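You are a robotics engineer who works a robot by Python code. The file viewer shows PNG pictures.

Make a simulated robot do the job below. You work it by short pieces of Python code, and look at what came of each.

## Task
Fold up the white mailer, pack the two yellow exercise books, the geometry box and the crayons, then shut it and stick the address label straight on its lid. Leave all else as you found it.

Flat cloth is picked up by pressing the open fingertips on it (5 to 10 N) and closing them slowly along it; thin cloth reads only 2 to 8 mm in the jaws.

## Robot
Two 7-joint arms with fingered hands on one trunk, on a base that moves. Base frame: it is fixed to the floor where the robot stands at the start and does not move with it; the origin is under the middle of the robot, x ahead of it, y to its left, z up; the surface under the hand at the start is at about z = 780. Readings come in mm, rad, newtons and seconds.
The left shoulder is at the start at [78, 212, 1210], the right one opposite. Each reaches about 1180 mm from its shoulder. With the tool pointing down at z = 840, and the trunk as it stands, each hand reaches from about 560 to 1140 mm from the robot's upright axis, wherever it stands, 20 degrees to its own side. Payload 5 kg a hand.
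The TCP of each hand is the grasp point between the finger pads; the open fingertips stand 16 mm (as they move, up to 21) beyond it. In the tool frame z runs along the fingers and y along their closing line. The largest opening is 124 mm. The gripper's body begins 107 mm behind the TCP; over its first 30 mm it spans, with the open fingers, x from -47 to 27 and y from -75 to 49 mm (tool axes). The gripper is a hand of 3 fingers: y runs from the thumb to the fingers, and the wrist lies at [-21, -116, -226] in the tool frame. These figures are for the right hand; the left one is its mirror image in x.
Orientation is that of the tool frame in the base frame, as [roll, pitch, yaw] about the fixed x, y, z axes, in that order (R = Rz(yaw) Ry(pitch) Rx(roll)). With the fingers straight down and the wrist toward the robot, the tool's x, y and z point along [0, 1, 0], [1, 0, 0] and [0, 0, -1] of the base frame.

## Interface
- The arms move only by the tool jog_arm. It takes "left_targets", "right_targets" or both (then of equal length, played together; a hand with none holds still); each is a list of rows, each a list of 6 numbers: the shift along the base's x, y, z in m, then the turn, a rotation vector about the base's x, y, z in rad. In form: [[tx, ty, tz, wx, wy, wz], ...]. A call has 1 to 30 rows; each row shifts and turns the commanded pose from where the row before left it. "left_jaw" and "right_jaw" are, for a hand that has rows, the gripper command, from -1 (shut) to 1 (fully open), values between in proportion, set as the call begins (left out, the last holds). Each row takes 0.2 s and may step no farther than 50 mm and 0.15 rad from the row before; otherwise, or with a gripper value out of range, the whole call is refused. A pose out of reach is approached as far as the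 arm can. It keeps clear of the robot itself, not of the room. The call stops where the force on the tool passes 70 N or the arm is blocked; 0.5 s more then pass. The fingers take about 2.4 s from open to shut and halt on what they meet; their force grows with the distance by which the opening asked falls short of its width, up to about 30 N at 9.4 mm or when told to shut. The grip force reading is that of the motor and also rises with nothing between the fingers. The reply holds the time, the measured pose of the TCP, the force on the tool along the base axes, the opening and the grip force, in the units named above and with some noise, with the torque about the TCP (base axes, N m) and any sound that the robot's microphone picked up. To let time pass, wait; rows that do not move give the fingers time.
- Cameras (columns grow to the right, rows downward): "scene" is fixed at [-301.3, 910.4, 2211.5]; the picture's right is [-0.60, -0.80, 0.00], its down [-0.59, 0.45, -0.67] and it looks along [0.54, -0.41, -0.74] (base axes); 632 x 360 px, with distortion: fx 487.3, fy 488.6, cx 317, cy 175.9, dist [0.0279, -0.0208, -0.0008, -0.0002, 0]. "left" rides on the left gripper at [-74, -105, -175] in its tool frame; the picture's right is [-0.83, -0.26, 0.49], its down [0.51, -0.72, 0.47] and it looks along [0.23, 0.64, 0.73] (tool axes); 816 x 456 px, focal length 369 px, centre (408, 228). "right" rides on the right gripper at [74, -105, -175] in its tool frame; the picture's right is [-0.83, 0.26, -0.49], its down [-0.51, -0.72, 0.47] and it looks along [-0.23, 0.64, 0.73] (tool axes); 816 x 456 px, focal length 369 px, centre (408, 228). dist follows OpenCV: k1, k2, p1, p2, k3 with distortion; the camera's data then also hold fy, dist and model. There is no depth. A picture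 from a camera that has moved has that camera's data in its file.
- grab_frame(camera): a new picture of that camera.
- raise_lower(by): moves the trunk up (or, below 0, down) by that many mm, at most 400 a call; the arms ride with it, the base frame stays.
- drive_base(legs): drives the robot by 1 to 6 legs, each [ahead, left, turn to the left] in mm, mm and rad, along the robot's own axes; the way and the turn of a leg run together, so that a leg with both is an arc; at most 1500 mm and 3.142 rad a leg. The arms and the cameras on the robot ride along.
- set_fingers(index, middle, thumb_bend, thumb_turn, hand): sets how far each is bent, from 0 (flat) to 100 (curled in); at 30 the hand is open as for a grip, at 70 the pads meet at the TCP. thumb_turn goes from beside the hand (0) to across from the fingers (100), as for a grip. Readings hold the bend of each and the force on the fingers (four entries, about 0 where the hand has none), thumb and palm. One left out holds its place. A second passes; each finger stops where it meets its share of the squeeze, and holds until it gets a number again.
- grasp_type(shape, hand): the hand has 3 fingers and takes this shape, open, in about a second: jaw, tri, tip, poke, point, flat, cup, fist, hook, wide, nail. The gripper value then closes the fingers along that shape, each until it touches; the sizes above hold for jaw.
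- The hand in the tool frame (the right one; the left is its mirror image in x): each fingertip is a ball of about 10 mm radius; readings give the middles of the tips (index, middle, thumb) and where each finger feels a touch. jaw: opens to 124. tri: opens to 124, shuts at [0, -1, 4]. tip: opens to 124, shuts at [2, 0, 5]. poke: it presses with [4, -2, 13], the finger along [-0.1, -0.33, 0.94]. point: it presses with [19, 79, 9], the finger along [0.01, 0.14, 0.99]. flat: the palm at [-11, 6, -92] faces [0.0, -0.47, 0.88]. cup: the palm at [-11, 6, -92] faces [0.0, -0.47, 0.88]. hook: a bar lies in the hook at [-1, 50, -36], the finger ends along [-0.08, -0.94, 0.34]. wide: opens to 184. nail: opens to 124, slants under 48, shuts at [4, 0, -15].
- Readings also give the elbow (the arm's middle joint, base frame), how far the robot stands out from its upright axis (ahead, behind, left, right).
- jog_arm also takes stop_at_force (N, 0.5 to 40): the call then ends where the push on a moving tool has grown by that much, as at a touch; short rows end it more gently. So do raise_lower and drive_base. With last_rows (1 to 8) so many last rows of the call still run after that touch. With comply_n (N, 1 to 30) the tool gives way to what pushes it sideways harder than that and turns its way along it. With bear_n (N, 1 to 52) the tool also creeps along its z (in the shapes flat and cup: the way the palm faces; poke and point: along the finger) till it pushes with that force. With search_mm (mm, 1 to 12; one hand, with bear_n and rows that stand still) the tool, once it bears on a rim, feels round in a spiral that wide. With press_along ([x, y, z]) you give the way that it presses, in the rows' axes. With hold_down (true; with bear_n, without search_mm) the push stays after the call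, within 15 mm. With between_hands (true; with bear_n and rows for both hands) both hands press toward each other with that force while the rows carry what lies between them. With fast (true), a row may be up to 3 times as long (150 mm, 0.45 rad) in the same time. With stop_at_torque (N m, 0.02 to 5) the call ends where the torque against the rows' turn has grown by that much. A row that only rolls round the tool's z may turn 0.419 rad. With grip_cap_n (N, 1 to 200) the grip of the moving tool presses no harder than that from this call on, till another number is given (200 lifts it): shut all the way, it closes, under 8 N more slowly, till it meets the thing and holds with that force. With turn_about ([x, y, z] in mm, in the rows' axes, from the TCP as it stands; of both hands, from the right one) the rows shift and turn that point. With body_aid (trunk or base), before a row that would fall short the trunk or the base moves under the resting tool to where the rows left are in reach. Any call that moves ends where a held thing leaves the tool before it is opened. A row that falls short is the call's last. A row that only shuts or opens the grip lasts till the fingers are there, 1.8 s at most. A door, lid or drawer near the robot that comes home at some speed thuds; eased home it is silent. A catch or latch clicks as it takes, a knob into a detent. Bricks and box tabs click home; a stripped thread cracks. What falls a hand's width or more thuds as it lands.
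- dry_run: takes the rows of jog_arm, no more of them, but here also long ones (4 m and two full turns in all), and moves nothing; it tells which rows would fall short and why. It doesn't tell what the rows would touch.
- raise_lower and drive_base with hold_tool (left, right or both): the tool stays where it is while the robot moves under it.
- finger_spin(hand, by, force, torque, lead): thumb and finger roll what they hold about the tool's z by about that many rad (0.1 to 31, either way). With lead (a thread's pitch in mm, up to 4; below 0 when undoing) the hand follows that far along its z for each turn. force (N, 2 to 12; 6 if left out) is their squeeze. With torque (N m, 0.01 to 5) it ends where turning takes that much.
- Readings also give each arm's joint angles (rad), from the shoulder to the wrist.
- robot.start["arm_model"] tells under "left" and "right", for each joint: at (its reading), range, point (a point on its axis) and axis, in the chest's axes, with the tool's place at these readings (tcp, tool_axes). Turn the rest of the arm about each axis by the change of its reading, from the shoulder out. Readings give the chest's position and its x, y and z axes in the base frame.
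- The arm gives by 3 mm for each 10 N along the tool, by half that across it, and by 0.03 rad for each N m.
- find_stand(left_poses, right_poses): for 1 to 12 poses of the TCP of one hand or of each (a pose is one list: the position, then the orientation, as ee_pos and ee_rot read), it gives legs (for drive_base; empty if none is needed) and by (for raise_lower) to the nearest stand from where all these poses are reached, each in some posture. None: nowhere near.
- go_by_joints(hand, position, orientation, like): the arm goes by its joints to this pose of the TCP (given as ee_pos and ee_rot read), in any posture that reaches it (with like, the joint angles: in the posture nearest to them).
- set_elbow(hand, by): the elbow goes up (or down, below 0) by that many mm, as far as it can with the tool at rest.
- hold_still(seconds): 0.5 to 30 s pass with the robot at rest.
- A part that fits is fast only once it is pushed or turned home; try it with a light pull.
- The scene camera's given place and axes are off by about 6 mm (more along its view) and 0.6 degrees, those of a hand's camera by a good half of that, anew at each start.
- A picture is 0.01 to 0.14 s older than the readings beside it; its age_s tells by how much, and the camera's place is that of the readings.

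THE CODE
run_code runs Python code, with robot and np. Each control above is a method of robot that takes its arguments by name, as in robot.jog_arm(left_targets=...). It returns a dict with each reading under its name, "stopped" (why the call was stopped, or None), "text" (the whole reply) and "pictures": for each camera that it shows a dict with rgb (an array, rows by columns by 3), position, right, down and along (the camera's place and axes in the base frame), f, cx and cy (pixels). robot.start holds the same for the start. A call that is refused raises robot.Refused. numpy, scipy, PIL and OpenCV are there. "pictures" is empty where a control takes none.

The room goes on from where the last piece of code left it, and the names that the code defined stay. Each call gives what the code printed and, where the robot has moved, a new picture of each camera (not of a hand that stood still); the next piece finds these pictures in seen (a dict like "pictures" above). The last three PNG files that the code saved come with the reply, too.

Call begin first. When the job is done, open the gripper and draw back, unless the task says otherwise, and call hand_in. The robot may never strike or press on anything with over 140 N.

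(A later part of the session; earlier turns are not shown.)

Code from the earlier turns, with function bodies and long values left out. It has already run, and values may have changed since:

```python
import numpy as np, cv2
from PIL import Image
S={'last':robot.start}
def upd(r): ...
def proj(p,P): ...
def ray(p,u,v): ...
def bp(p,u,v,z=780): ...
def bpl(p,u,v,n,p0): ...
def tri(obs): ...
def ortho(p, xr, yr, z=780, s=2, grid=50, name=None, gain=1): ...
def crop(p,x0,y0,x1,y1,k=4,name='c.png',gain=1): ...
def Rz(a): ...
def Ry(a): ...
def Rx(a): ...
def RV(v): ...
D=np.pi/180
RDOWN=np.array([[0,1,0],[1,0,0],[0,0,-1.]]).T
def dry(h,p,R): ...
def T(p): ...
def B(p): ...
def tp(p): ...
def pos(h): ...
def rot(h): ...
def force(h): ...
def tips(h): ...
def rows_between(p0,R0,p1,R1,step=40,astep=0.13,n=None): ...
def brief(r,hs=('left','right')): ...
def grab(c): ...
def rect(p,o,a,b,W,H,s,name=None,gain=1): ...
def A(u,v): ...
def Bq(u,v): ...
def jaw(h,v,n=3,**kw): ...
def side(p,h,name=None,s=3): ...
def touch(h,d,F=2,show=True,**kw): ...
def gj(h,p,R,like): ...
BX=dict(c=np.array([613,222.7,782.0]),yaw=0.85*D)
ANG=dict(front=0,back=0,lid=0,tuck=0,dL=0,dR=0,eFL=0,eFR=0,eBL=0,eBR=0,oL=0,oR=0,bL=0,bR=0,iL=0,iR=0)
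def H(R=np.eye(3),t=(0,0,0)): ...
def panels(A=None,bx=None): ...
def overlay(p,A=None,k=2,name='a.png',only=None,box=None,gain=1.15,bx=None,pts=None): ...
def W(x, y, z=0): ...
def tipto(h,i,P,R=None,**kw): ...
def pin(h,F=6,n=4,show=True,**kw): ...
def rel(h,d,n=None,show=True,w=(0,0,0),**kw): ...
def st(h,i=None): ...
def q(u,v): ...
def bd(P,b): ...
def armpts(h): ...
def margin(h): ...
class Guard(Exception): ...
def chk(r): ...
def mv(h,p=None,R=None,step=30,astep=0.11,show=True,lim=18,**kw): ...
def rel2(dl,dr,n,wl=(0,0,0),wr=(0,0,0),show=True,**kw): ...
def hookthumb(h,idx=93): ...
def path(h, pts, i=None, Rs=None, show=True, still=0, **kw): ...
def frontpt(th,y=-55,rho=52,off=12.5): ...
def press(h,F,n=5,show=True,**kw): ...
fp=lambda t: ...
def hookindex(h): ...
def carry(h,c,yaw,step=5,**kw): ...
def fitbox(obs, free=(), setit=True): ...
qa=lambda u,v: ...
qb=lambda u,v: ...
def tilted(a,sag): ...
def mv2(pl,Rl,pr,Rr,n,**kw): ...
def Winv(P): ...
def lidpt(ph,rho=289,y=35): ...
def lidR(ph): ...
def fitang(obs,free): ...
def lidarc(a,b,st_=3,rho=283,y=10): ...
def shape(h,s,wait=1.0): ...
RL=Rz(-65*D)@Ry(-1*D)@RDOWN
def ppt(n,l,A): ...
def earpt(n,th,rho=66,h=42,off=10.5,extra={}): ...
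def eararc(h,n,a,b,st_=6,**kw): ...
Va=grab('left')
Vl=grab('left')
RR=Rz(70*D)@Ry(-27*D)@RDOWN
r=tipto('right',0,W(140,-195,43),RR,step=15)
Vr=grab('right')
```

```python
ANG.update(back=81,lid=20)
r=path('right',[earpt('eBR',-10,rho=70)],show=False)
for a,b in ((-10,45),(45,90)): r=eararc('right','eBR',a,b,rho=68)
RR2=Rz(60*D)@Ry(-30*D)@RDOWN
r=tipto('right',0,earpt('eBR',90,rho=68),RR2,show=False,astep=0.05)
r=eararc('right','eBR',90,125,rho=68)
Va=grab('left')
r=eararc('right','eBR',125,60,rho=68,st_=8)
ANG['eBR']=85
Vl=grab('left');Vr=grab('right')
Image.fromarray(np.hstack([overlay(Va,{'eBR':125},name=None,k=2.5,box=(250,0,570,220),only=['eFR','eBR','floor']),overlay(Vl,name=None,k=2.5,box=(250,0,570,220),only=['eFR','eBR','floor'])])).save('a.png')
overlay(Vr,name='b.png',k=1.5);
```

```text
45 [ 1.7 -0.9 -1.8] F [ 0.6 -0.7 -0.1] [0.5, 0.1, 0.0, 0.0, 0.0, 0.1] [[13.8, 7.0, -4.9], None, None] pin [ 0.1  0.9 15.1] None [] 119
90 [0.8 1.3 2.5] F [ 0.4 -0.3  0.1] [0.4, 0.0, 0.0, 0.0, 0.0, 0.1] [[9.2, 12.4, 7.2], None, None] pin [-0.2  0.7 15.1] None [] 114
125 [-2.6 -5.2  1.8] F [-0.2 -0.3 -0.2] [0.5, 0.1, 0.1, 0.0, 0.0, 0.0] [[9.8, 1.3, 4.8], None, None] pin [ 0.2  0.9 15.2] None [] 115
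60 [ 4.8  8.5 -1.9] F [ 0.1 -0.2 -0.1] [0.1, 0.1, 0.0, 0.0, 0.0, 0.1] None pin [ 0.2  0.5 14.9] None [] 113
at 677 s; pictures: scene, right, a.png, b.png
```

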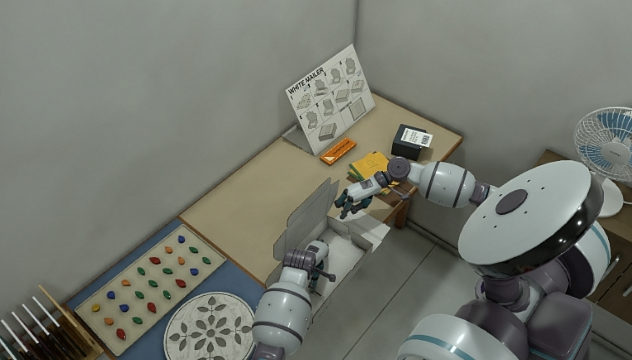

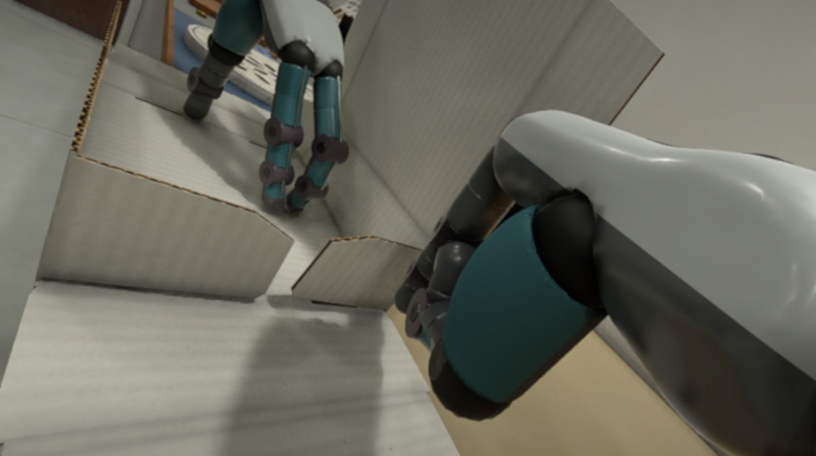

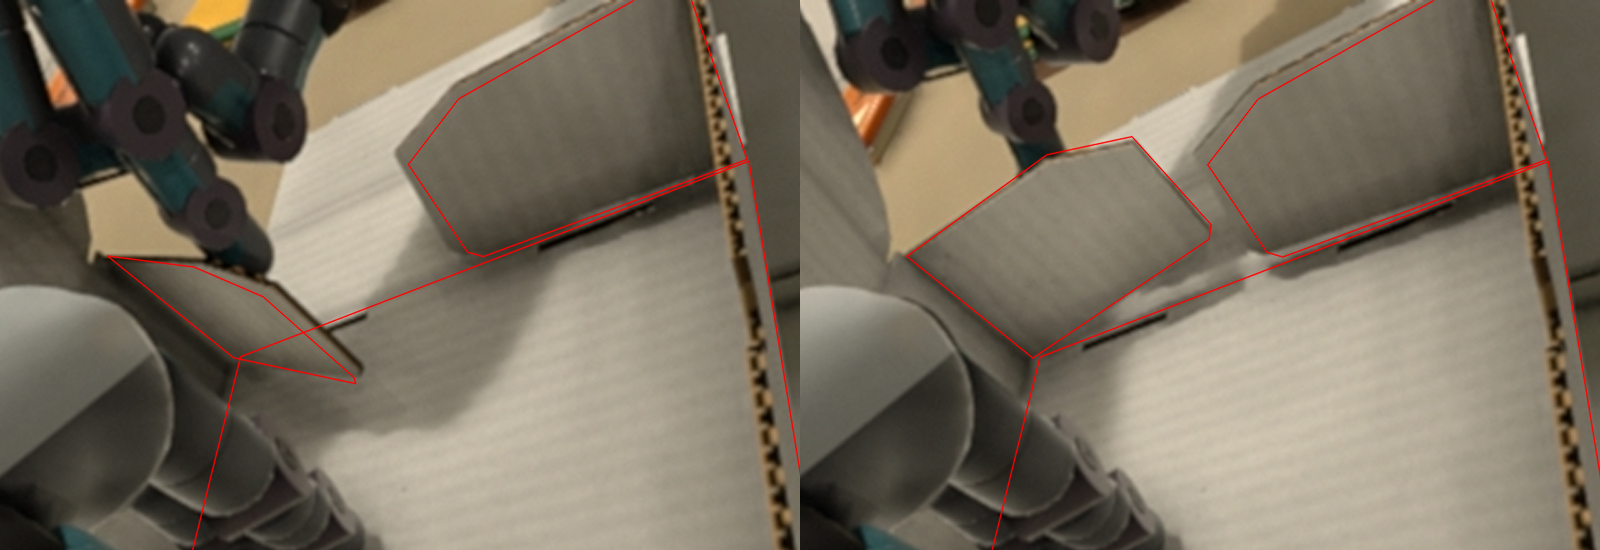

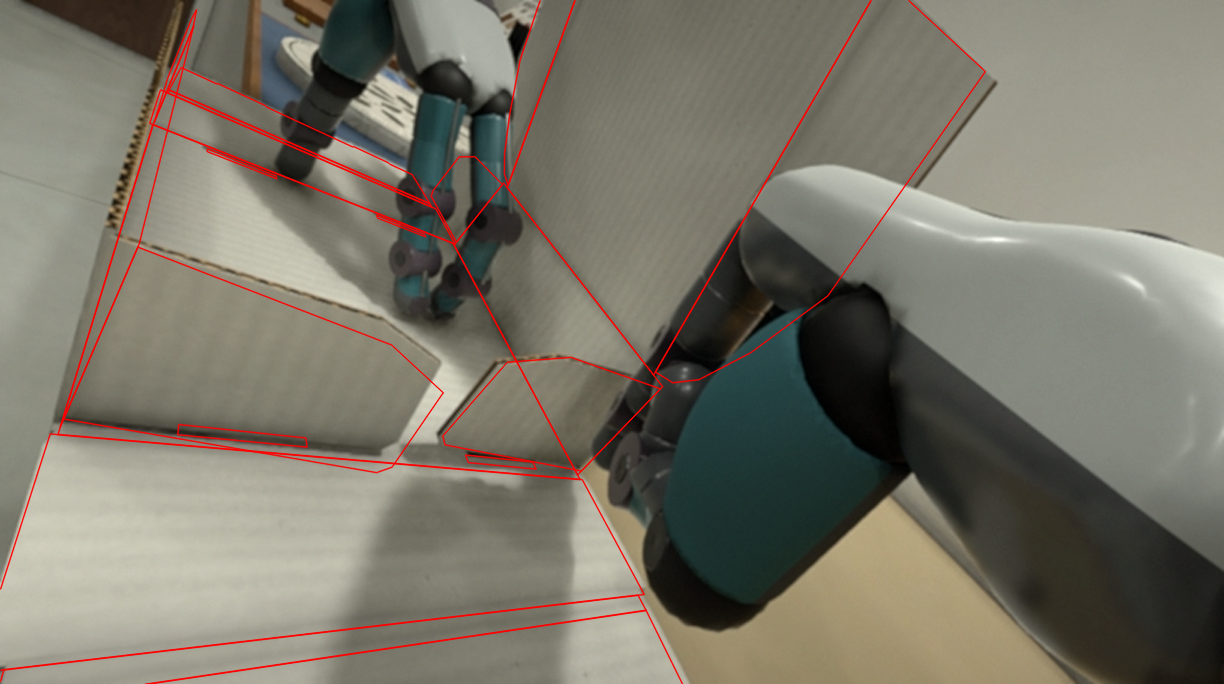

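```python
ANG.update(front=88.5,eFR=86,eBR=86)
r=rel('right',[-20,-20,80],n=4,show=False)
r=rel('left',[0,0,12],n=6,show=False); r=rel('left',[0,0,100],n=5,show=False)
r=mv('left',W(-100,200,140),Rz(-60*D)@Ry(-25*D)@RDOWN)
shape('left','poke'); S['ileft']=0
shape('right','jaw'); r=jaw('right',0.15)
print(r['right_fingertips'])
```

```text
t=687.5 stopped=None
 left: p=[362.2 452.8 923.3] rv=[-13.1 -22.6 -59.5] F=[ 0.6 -0.2 -0.5] w=115.8 gf=0.0 ff=[0.0, 0.1, 0.1, 0.0, 0.0, 0.0] elb=[  35. 1000. 1129.]
   margin 272 table
poke [[-5.2, 1.0, 3.7], [13.1, -3.9, -56.7], [-9.4, -4.2, -49.5]] [71.0, 93.0, 100.0, 100.0] 0.0
jaw [[8.7, 70.5, 3.4], [-14.6, 72.5, 5.0], [0.1, -73.3, 1.8]] [30.0, 30.0, 34.0, 97.0] 116.4
[[7.4, 45.6, 5.2], [-14.7, 45.6, 5.1], [-0.4, -46.6, 2.6]]
at 697 s; pictures: scene, right, left
```

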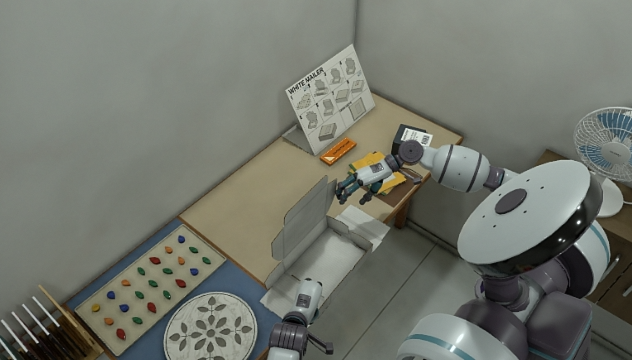

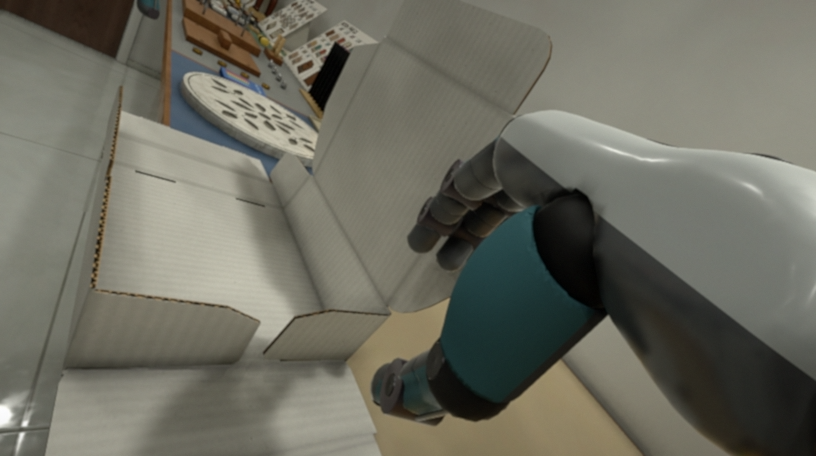

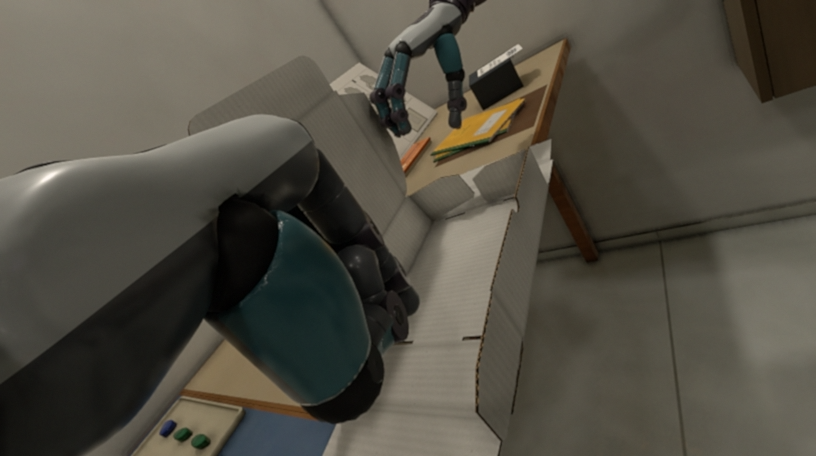

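```python
r=upd(robot.hold_still(seconds=1)); print(r['right_fingertips'],r['left_fingertips'])
assert abs(r['right_fingertips'][2][0])<8
RR=Rz(55*D)@Ry(-1*D)@RDOWN
r=mv('right',W(-5,-35,120),RR)
r=mv('right',W(-5,-35,25),RR,step=15)
r=press('right',12)
RL=Rz(-60*D)@Ry(-30*D)@RDOWN
r=tipto('left',0,W(-122,190,110),RL)
r=tipto('left',0,W(-122,190,43),RL,step=15); print(r['left_fingertips'])
Vr=grab('right'); overlay(Vr,name='a.png',k=1.5);
```

```text
[[7.4, 45.6, 5.2], [-14.7, 45.6, 5.1], [-0.4, -46.6, 2.6]] [[-5.2, 1.0, 3.7], [13.1, -3.9, -56.7], [-9.4, -4.2, -49.5]]
t=701.4 stopped=None
 right: p=[465.1 220.6 903.5] rv=[ 0.3 -0.4 54.7] F=[0.9 0.4 0.1] w=69.7 gf=0.0 ff=[0.0, 0.0, 0.0, 0.0, 0.0, 0.1] elb=[ 109. -197. 1034.]
   margin 138 cabinet
t=703.3 stopped=None
 right: p=[465.6 220.8 805.7] rv=[ 0.2 -1.1 54.8] F=[-0.9  0.2  0.6] w=69.7 gf=0.1 ff=[0.1, 0.1, 0.1, 0.0, 0.0, 0.0] elb=[  83. -185. 1002.]
   margin 130 cabinet
t=704.7 stopped=None
 right: p=[464.3 220.8 797.5] rv=[-0.2 -0.5 54.7] F=[ 0.6  0.3 12.7] w=72.5 gf=0.1 ff=[0.1, 0.5, 0.0, 0.0, 12.4, 0.1] elb=[  85. -180.  999.]
  ! right_touch: [-, [-9.9, 43.5, 15.9], [4.6, -53.7, 16.1]]
t=706.3 stopped=None
 left: p=[344.2 445.3 894.6] rv=[-15.8 -27.2 -58.5] F=[-0.1 -0.3  0.5] w=0.0 gf=0.1 ff=[0.0, 0.1, 0.0, 0.0, 0.1, 0.0] elb=[  13. 1003. 1112.]
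  ! right_touch: [-, [-10.7, 44.1, 15.0], [5.5, -53.3, 15.4]]
   margin 242 table
t=707.8 stopped=None
 left: p=[342.4 448.  827.7] rv=[-15.8 -27.2 -58.5] F=[-0.9  0.   0.1] w=0.0 gf=0.1 ff=[0.1, 0.0, 0.1, 0.1, 0.0, 0.0] elb=[  16.  989. 1094.]
  ! right_touch: [-, [-10.4, 44.4, 16.9], [4.1, -52.1, 15.2]]
   margin 189 table
[[-5.2, 1.0, 3.7], [13.1, -3.9, -56.7], [-9.4, -4.2, -49.5]]
at 708 s; pictures: scene, right, left, a.png
```

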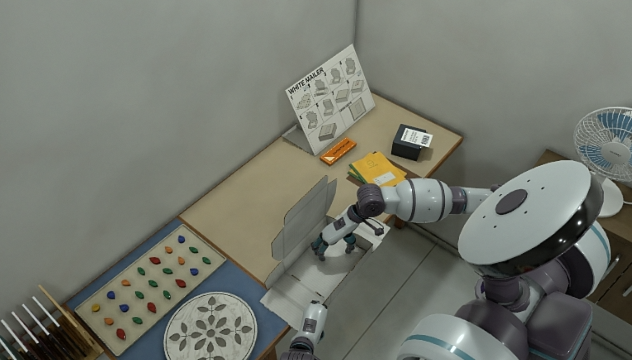

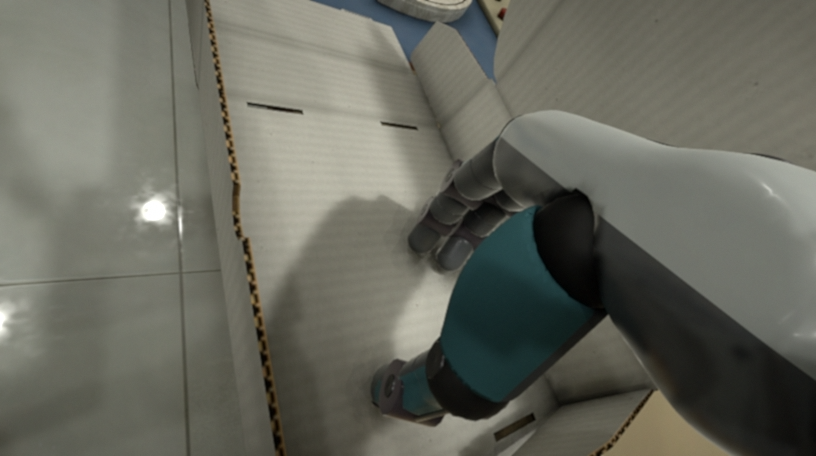

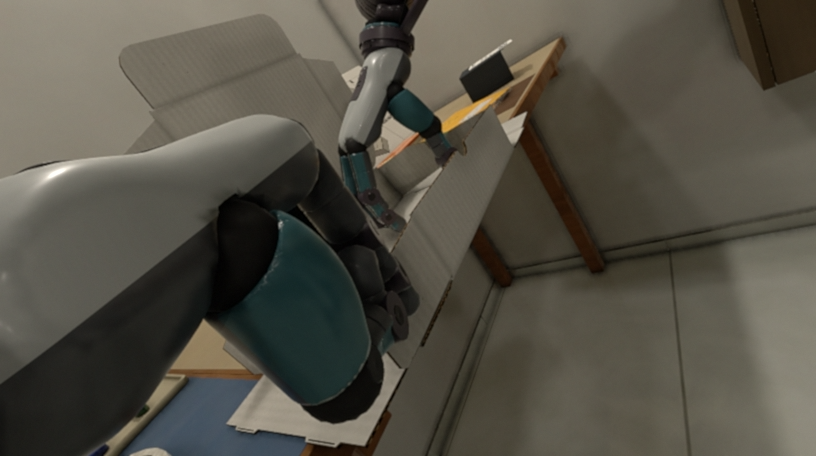

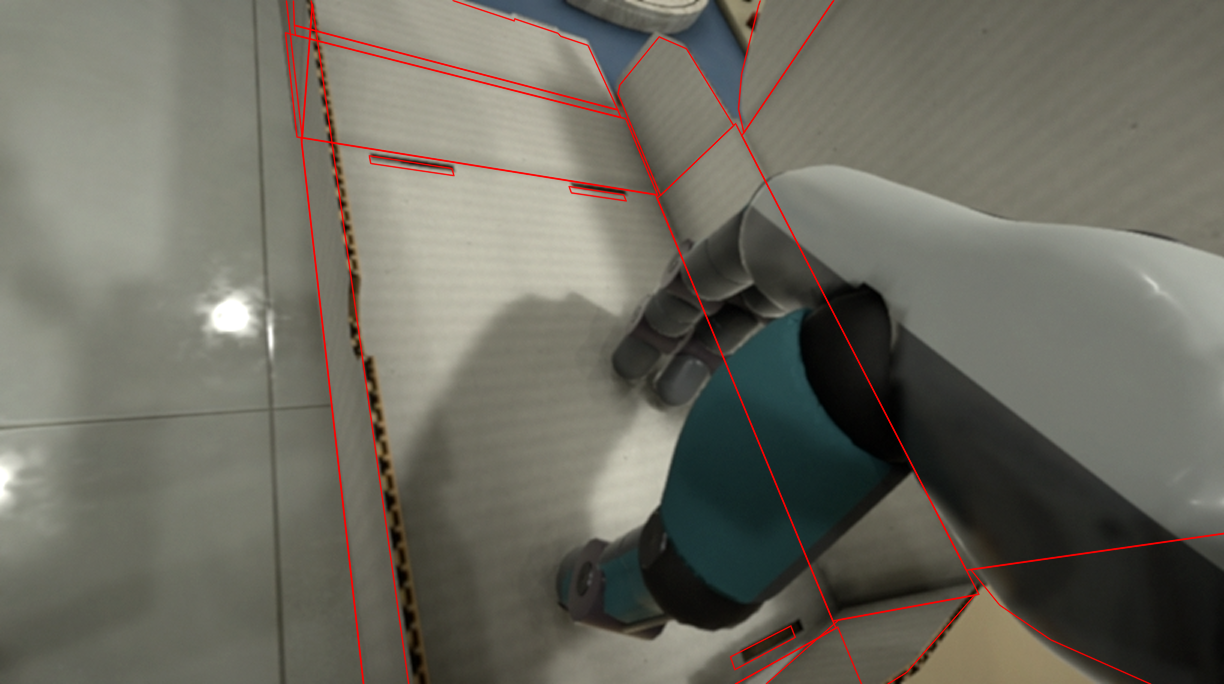

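```python
for a,b in ((-10,60),(60,125)): r=eararc('left','eFL',a,b)
r=eararc('left','eFL',125,65,st_=8)
ANG['eFL']=86
r=tipto('left',0,W(-20,205,110),RL,show=False)
RL=Rz(-70*D)@Ry(-27*D)@RDOWN
r=tipto('left',0,W(138,205,110),RL)
r=tipto('left',0,W(138,195,43),RL,step=15); print(r['left_fingertips'])
Vr=grab('right'); overlay(Vr,name='a.png',k=1.5);Vl=grab('left'); overlay(Vl,name='b.png',k=1.5);
```

```text
60 [-0.2  1.2 -2.9] F [-0.3  0.7 -0.1] [0.6, 0.1, 0.0, 0.1, 0.0, 0.0] [[-9.5, 9.6, 6.2], None, None] pin [-1.7 -0.2 11. ] None [] 145
125 [-0.3 -0.9  1.3] F [ 0.2  0.7 -0.2] [0.6, 0.1, 0.1, 0.1, 0.0, 0.0] [[-12.7, 5.9, 0.6], None, None] pin [-1.7 -0.5 12.2] None [] 145
65 [-0.1 -1.6  0.1] F [-0.1 -0.  -0.1] [0.1, 0.1, 0.0, 0.0, 0.0, 0.0] None pin [-2.  -0.4 11.9] None [] 146
t=720.2 stopped=None
 left: p=[603.7 471.  896.4] rv=[-16.5 -23.4 -68.6] F=[0.8 0.1 0.3] w=0.0 gf=0.1 ff=[0.0, 0.1, 0.1, 0.1, 0.1, 0.1] elb=[ 188.  916. 1104.]
  ! right_touch: [-, -, [5.1, -51.7, 15.5]]
   margin 202 table
t=721.7 stopped=None
 left: p=[602.1 460.3 828.1] rv=[-16.5 -23.4 -68.6] F=[ 0.2 -0.6  0.1] w=0.0 gf=0.1 ff=[0.0, 0.0, 0.0, 0.0, 0.0, 0.0] elb=[ 188.  891. 1067.]
  ! right_touch: [-, -, [5.7, -52.3, 16.3]]
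   margin 141 table
[[-5.1, 0.0, 4.0], [13.1, -3.9, -56.7], [-9.2, -5.3, -50.5]]
at 722 s; pictures: scene, left, a.png, b.png
```

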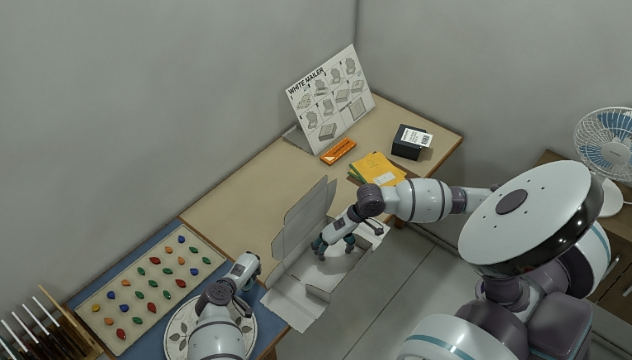

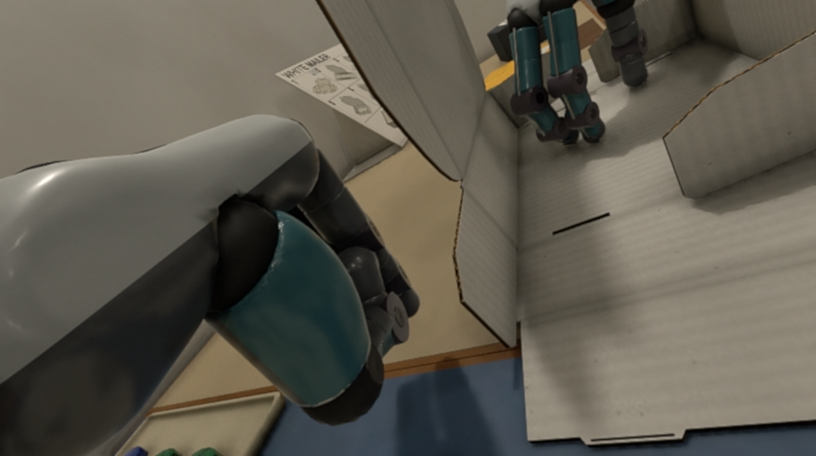

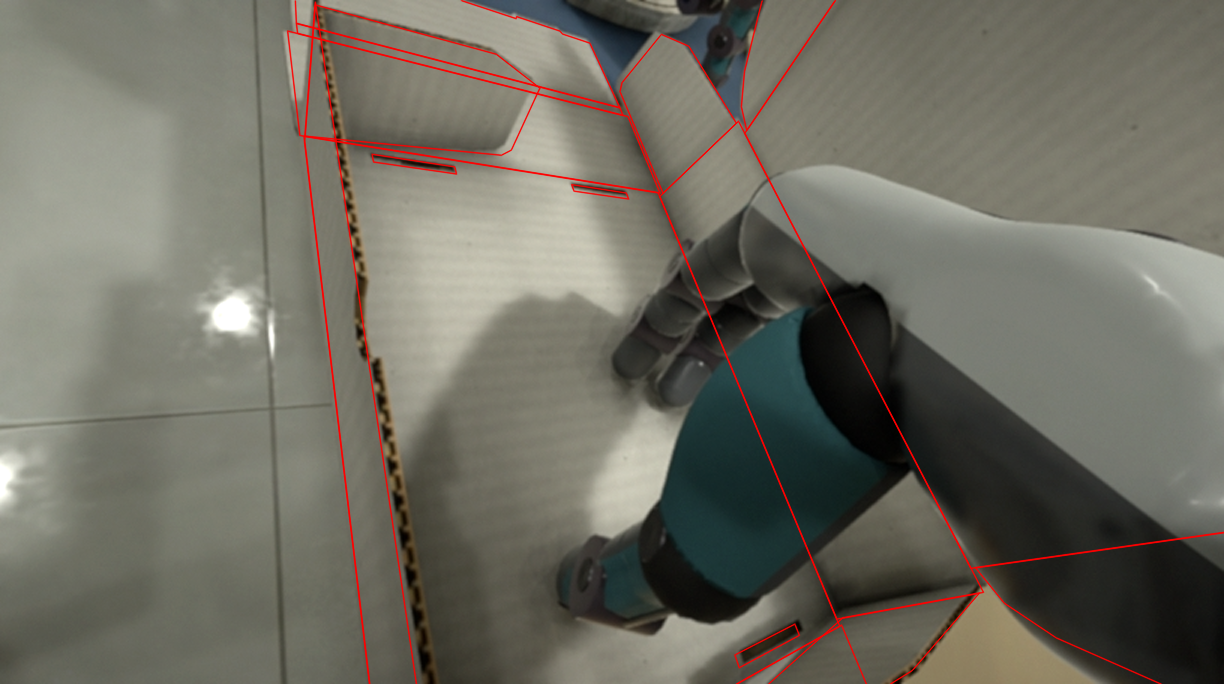

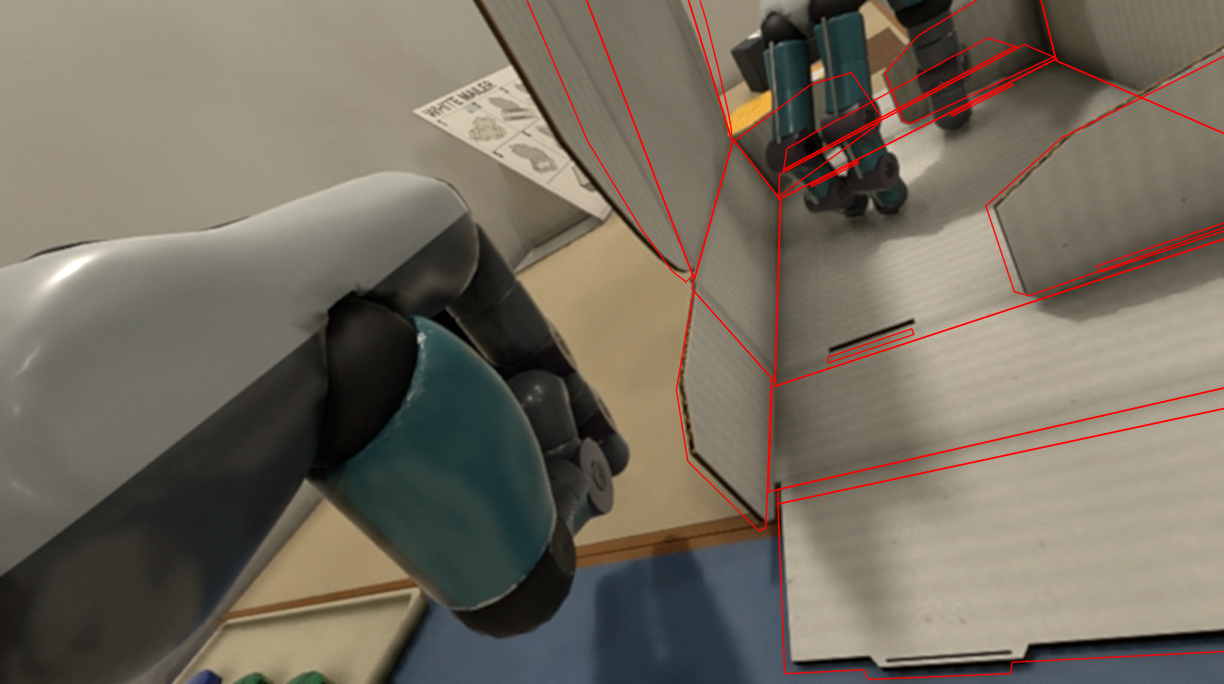

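```python
r=path('left',[earpt('eBL',-10,rho=70)],show=False)
for a,b in ((-10,45),(45,90)): r=eararc('left','eBL',a,b,rho=68)
RL2=Rz(-60*D)@Ry(-30*D)@RDOWN
r=tipto('left',0,earpt('eBL',90,rho=68),RL2,show=False,astep=0.05)
r=eararc('left','eBL',90,124,rho=68)
r=eararc('left','eBL',124,60,rho=68,st_=8)
ANG['eBL']=86
r=rel('left',[-40,40,70],n=4,show=False)
r=mv('left',W(-80,260,130),Rz(-65*D)@Ry(-20*D)@RDOWN)
Vl=grab('left');Vr=grab('right')
overlay(Vl,name='a.png',k=2);overlay(Vr,name='b.png',k=1.5);
```

```text
45 [-0.1  1.   0.5] F [ 0.3  0.5 -0.4] [0.7, 0.1, 0.0, 0.1, 0.1, 0.1] [[-14.3, 6.6, -3.7], None, None] pin [-1.3 -0.4 11.2] None [] 146
90 [ 1.9  0.4 -0.5] F [-0.   0.7 -0.2] [0.5, 0.0, 0.1, 0.1, 0.0, 0.0] [[-8.9, 10.3, 5.7], None, None] pin [ 0.  -0.9 11.3] None [] 150
124 [-2.   1.8  0.8] F [-0.3  0.4 -0. ] [0.7, 0.1, 0.0, 0.0, 0.1, 0.1] [[-9.1, 3.5, 14.1], None, None] pin [ 1.  -0.9 10.9] None [] 139
60 [ 1.1 -2.3  0.3] F [0.4 0.4 0.1] [0.0, 0.0, 0.0, 0.1, 0.0, 0.0] None pin [ 0.8 -0.7 11.2] None [] 136
t=736.4 stopped=None
 left: p=[376.8 511.8 915.8] rv=[-11.3 -18.  -64.1] F=[ 0.9 -0.1  0.4] w=0.0 gf=0.0 ff=[0.0, 0.0, 0.0, 0.0, 0.1, 0.0] elb=[  54. 1023. 1209.]
  ! right_touch: [-, -, [4.7, -53.2, 16.2]]
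   margin 267 table
at 736 s; pictures: scene, left, a.png, b.png
```

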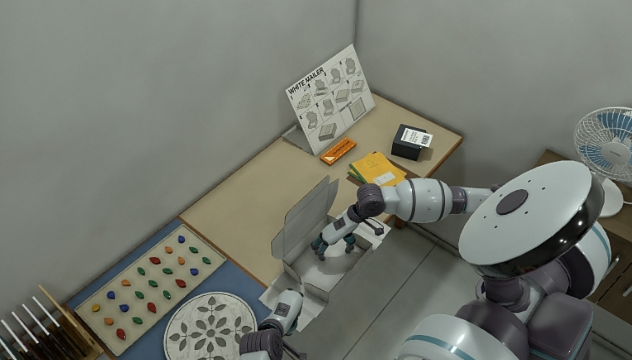

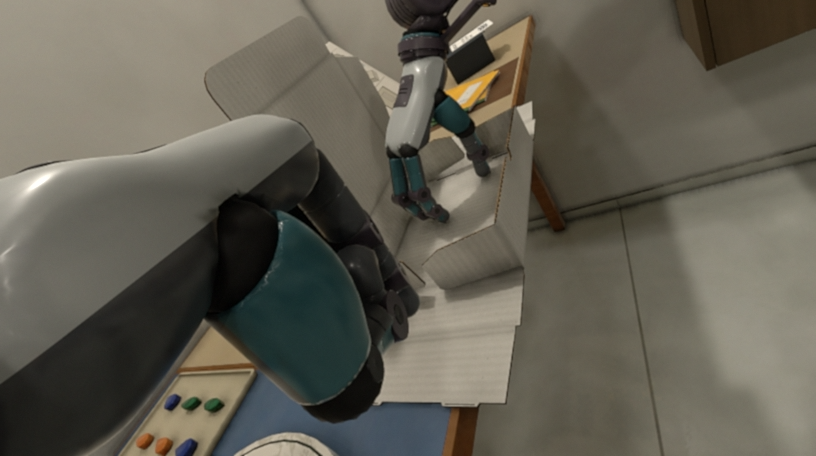

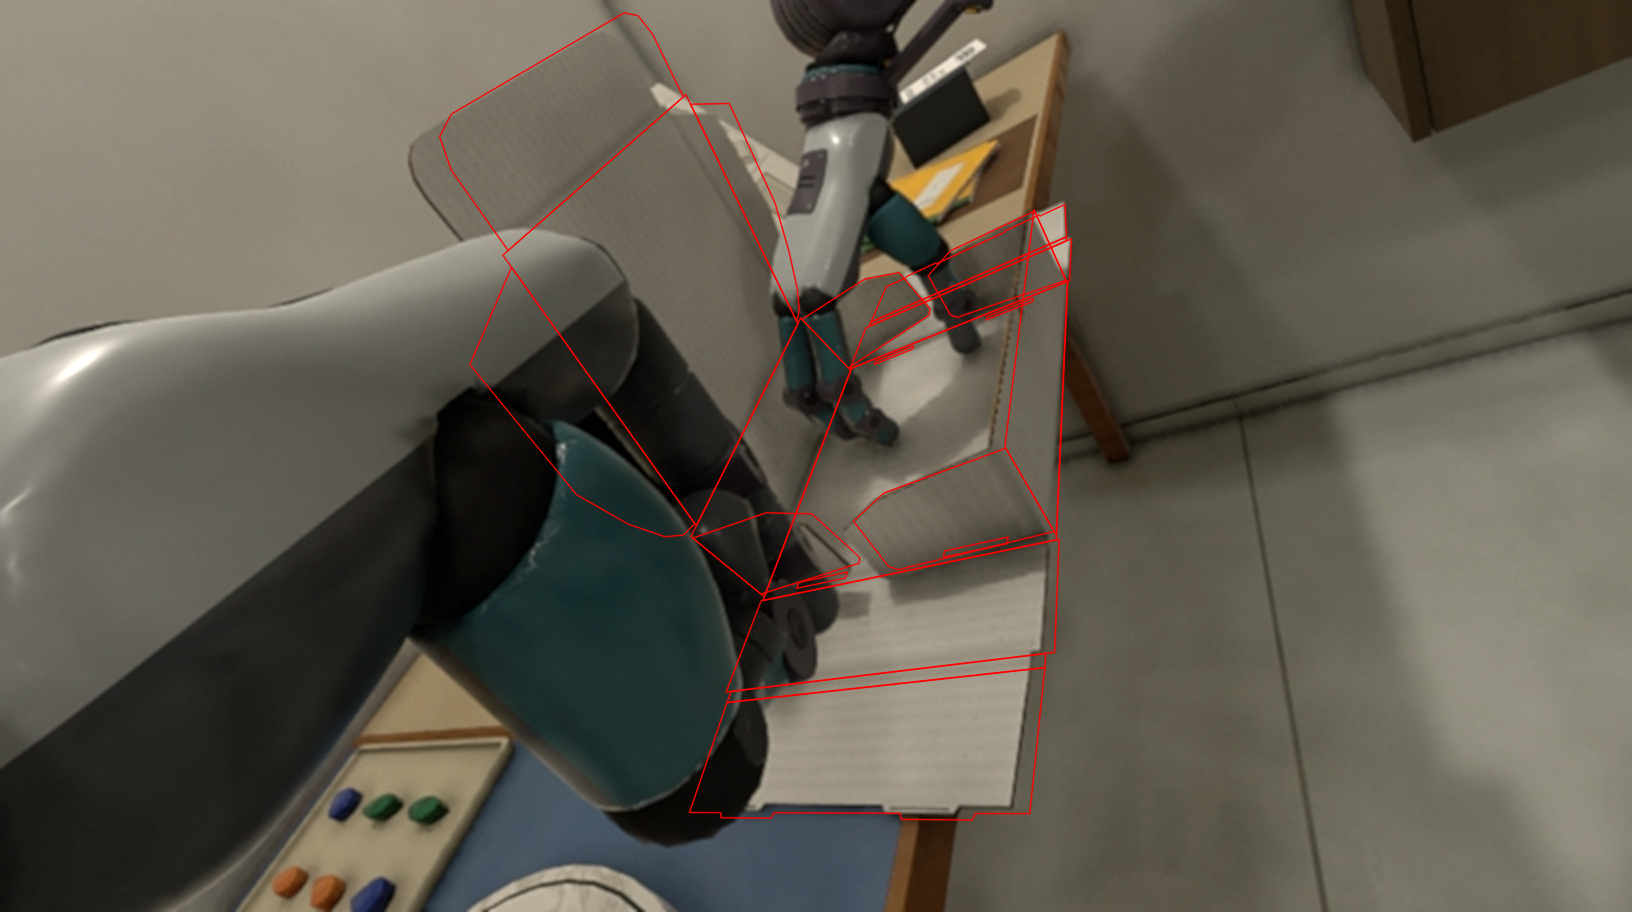

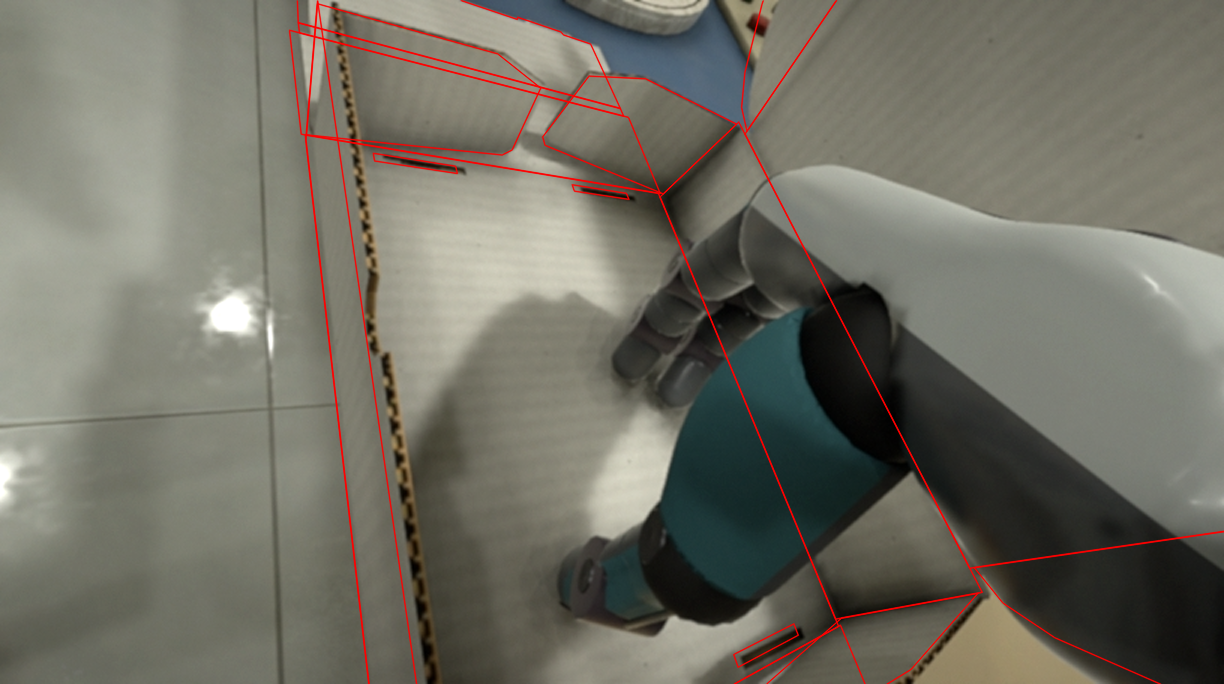

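```python
r=rel('right',[0,0,12],n=6,show=False); r=rel('right',[0,0,100],n=5,show=False)
shape('right','poke'); S['iright']=0
hookthumb('left')
RR=Rz(60*D)@Ry(-30*D)@RDOWN
r=tipto('right',0,W(-5,-25,110),RR)
r=upd(robot.hold_still(seconds=1)); print(r['right_fingertips'],r['left_fingertips'])
r=tipto('right',0,W(-5,-25,17),RR,step=15)
r=press('right',14)
Vl=grab('left');Vr=grab('right')
overlay(Vl,name='a.png',k=2);overlay(Vr,name='b.png',k=2);
```

```text
poke [[4.8, 1.4, 3.9], [-13.1, -4.0, -56.2], [8.9, -5.2, -50.2]] [71.0, 93.0, 100.0, 100.0] 0.0
nail [[1.1, 71.3, 2.7], [12.7, -5.4, -55.9], [-0.1, -72.7, 2.6]] [30.0, 93.0, 34.0, 97.0] 118.1
[[-6.2, -16.7, -54.6], [13.0, -4.1, -55.5], [-2.5, -30.1, -16.3]] [93.0, 93.0, 50.0, 100.0]
t=752.0 stopped=None
 right: p=[467.5 225.5 896.7] rv=[ 15.6 -27.2  58.3] F=[ 0.  -0.3  0.2] w=0.0 gf=0.1 ff=[0.1, 0.0, 0.1, 0.0, 0.0, 0.0] elb=[  15. -221. 1017.]
   margin 108 cabinet
[[4.8, 1.4, 3.9], [-12.8, -4.2, -57.3], [8.9, -5.2, -50.2]] [[-6.2, -16.7, -54.6], [13.0, -4.1, -55.5], [-2.5, -30.1, -16.3]]
t=754.7 stopped=None
 right: p=[467.4 226.7 800.2] rv=[ 15.8 -27.1  58.4] F=[ 0.8  0.2 -1.3] w=0.0 gf=0.1 ff=[0.1, 0.1, 0.0, 0.1, 0.1, 0.1] elb=[  -2. -193.  977.]
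   margin 106 table
t=756.0 stopped=None
 right: p=[466.  225.9 792.9] rv=[ 15.9 -27.3  58.4] F=[-0.8 -1.2 14.5] w=0.0 gf=0.1 ff=[14.6, 0.0, 0.1, 0.0, 0.0, 0.1] elb=[  -4. -189.  974.]
  ! right_touch: [[7.1, 5.3, 14.1], -, -]
at 756 s; pictures: scene, right, left, a.png, b.png
```

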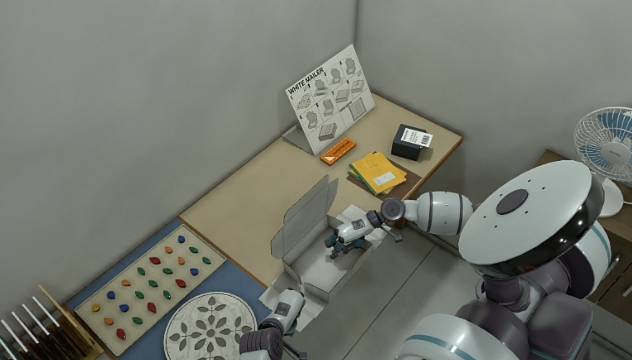

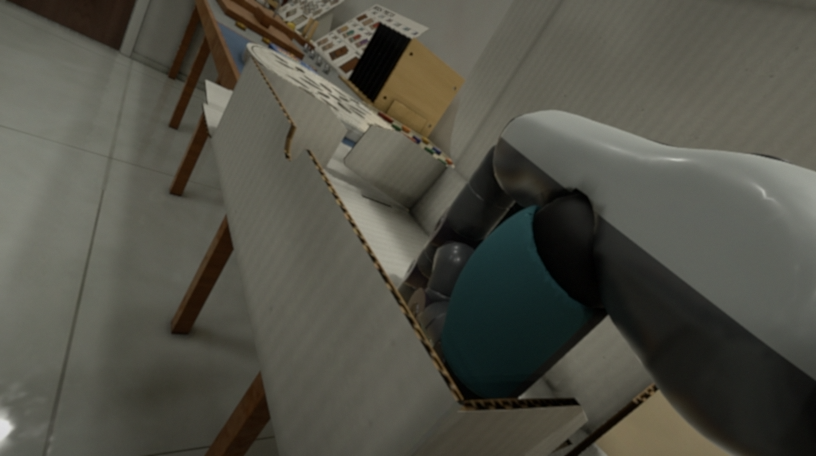

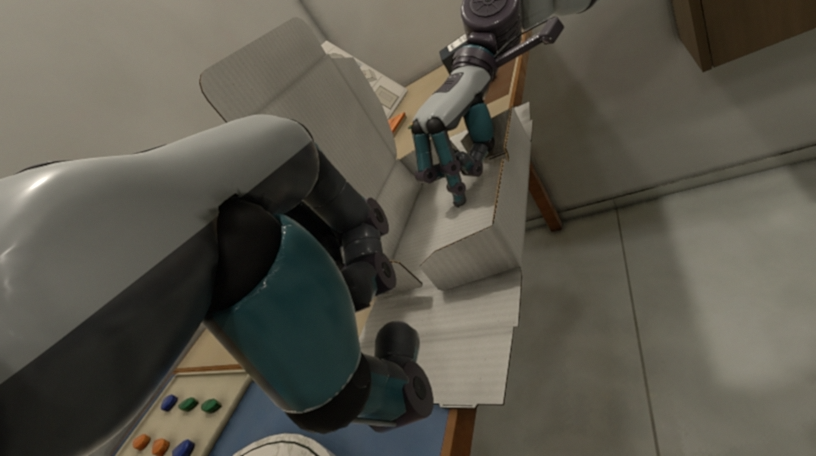

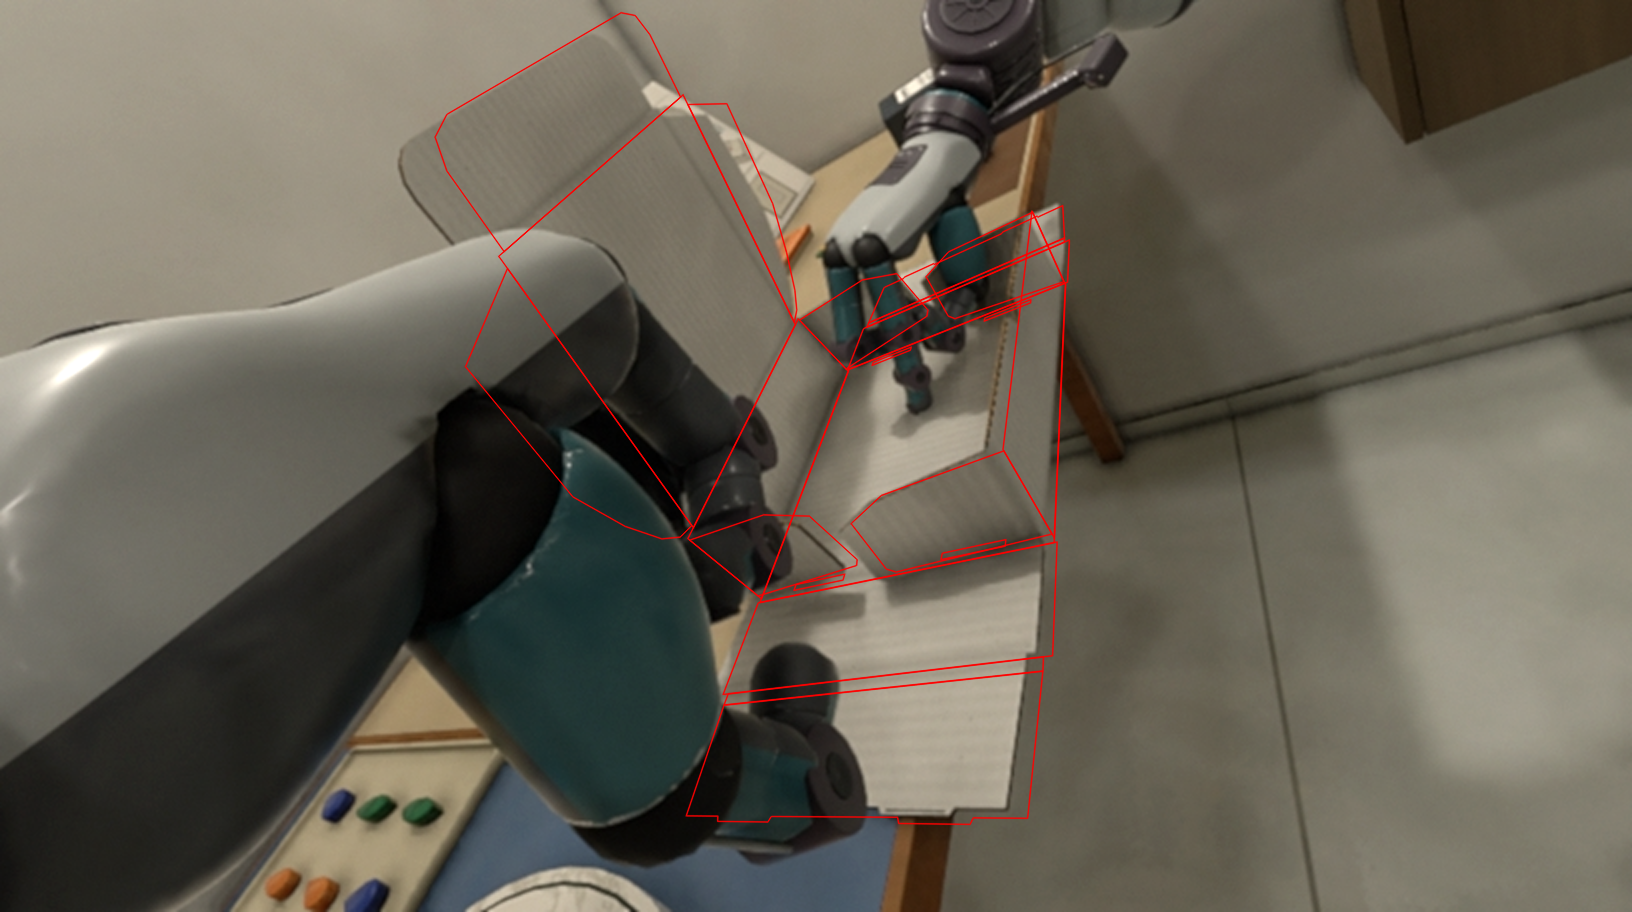

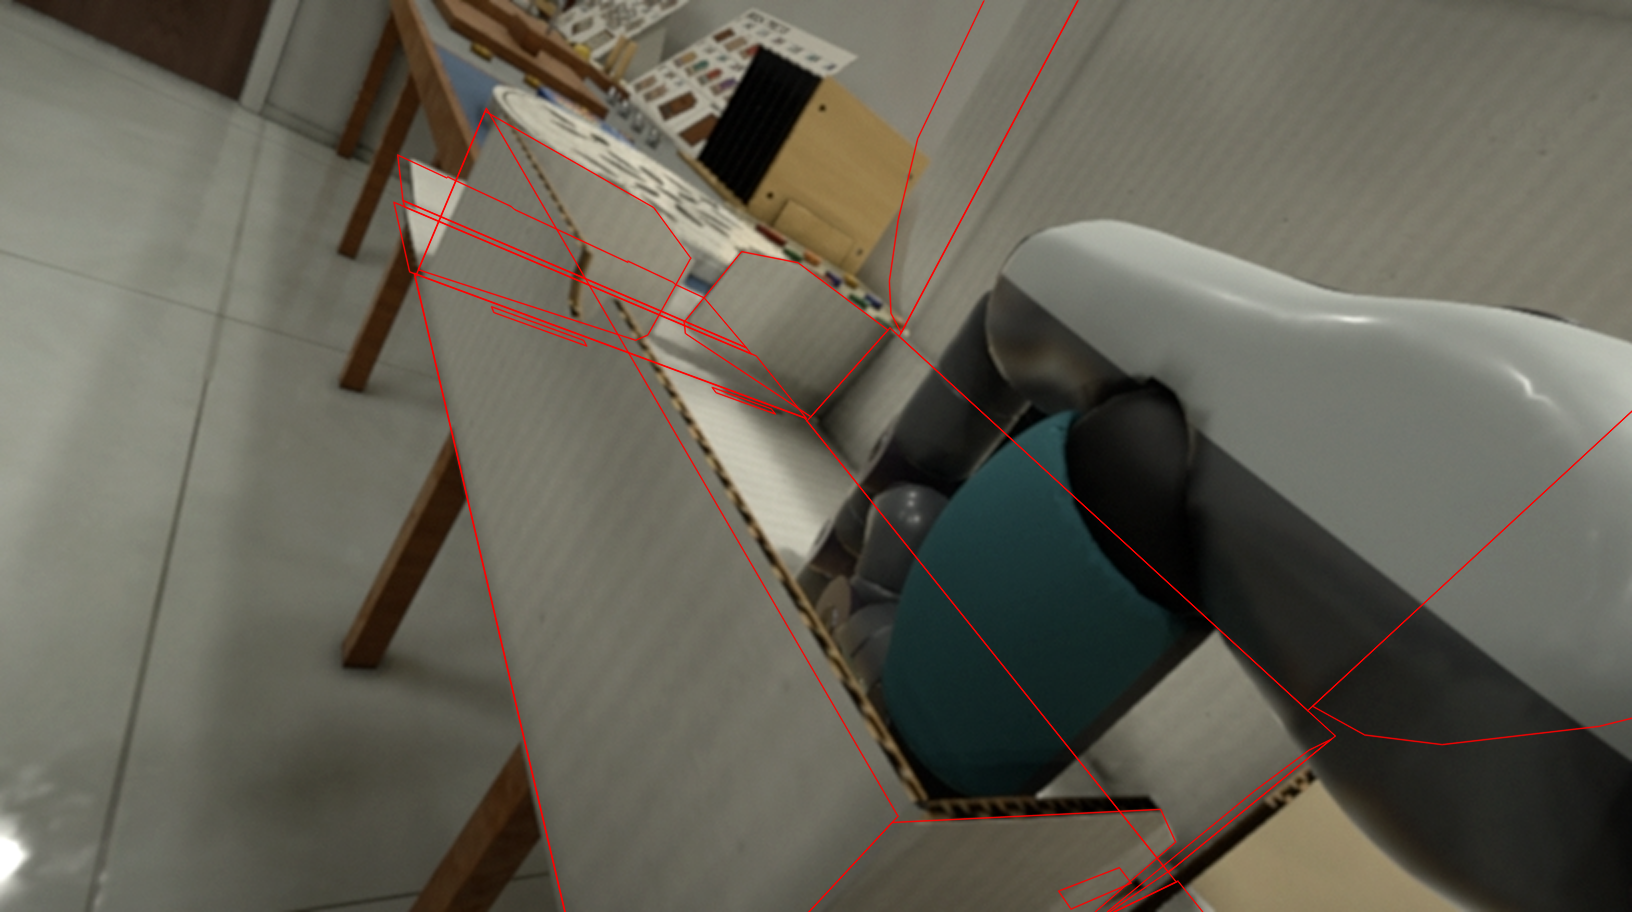

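```python
import inspect
print(BX,ANG,S.keys())
Vl=grab('left');Vr=grab('right');Vs=grab('scene')
overlay(Vl,ANG,2,'a.png');overlay(Vr,ANG,2,'b.png');overlay(Vs,ANG,3,'c.png')
```

```text
{'c': array([468.05498645, 256.43036239, 782.        ]), 'yaw': np.float64(0.03429646624006604)} {'front': 88.5, 'back': 81, 'lid': 20, 'tuck': 0, 'dL': 0, 'dR': 0, 'eFL': 86, 'eFR': 86, 'eBL': 86, 'eBR': 86, 'oL': 0, 'oR': 0, 'bL': 0, 'bR': 0, 'iL': 0, 'iR': 0} dict_keys(['last', 'iright', 'ileft'])
at 756 s; pictures: a.png, b.png, c.png
```

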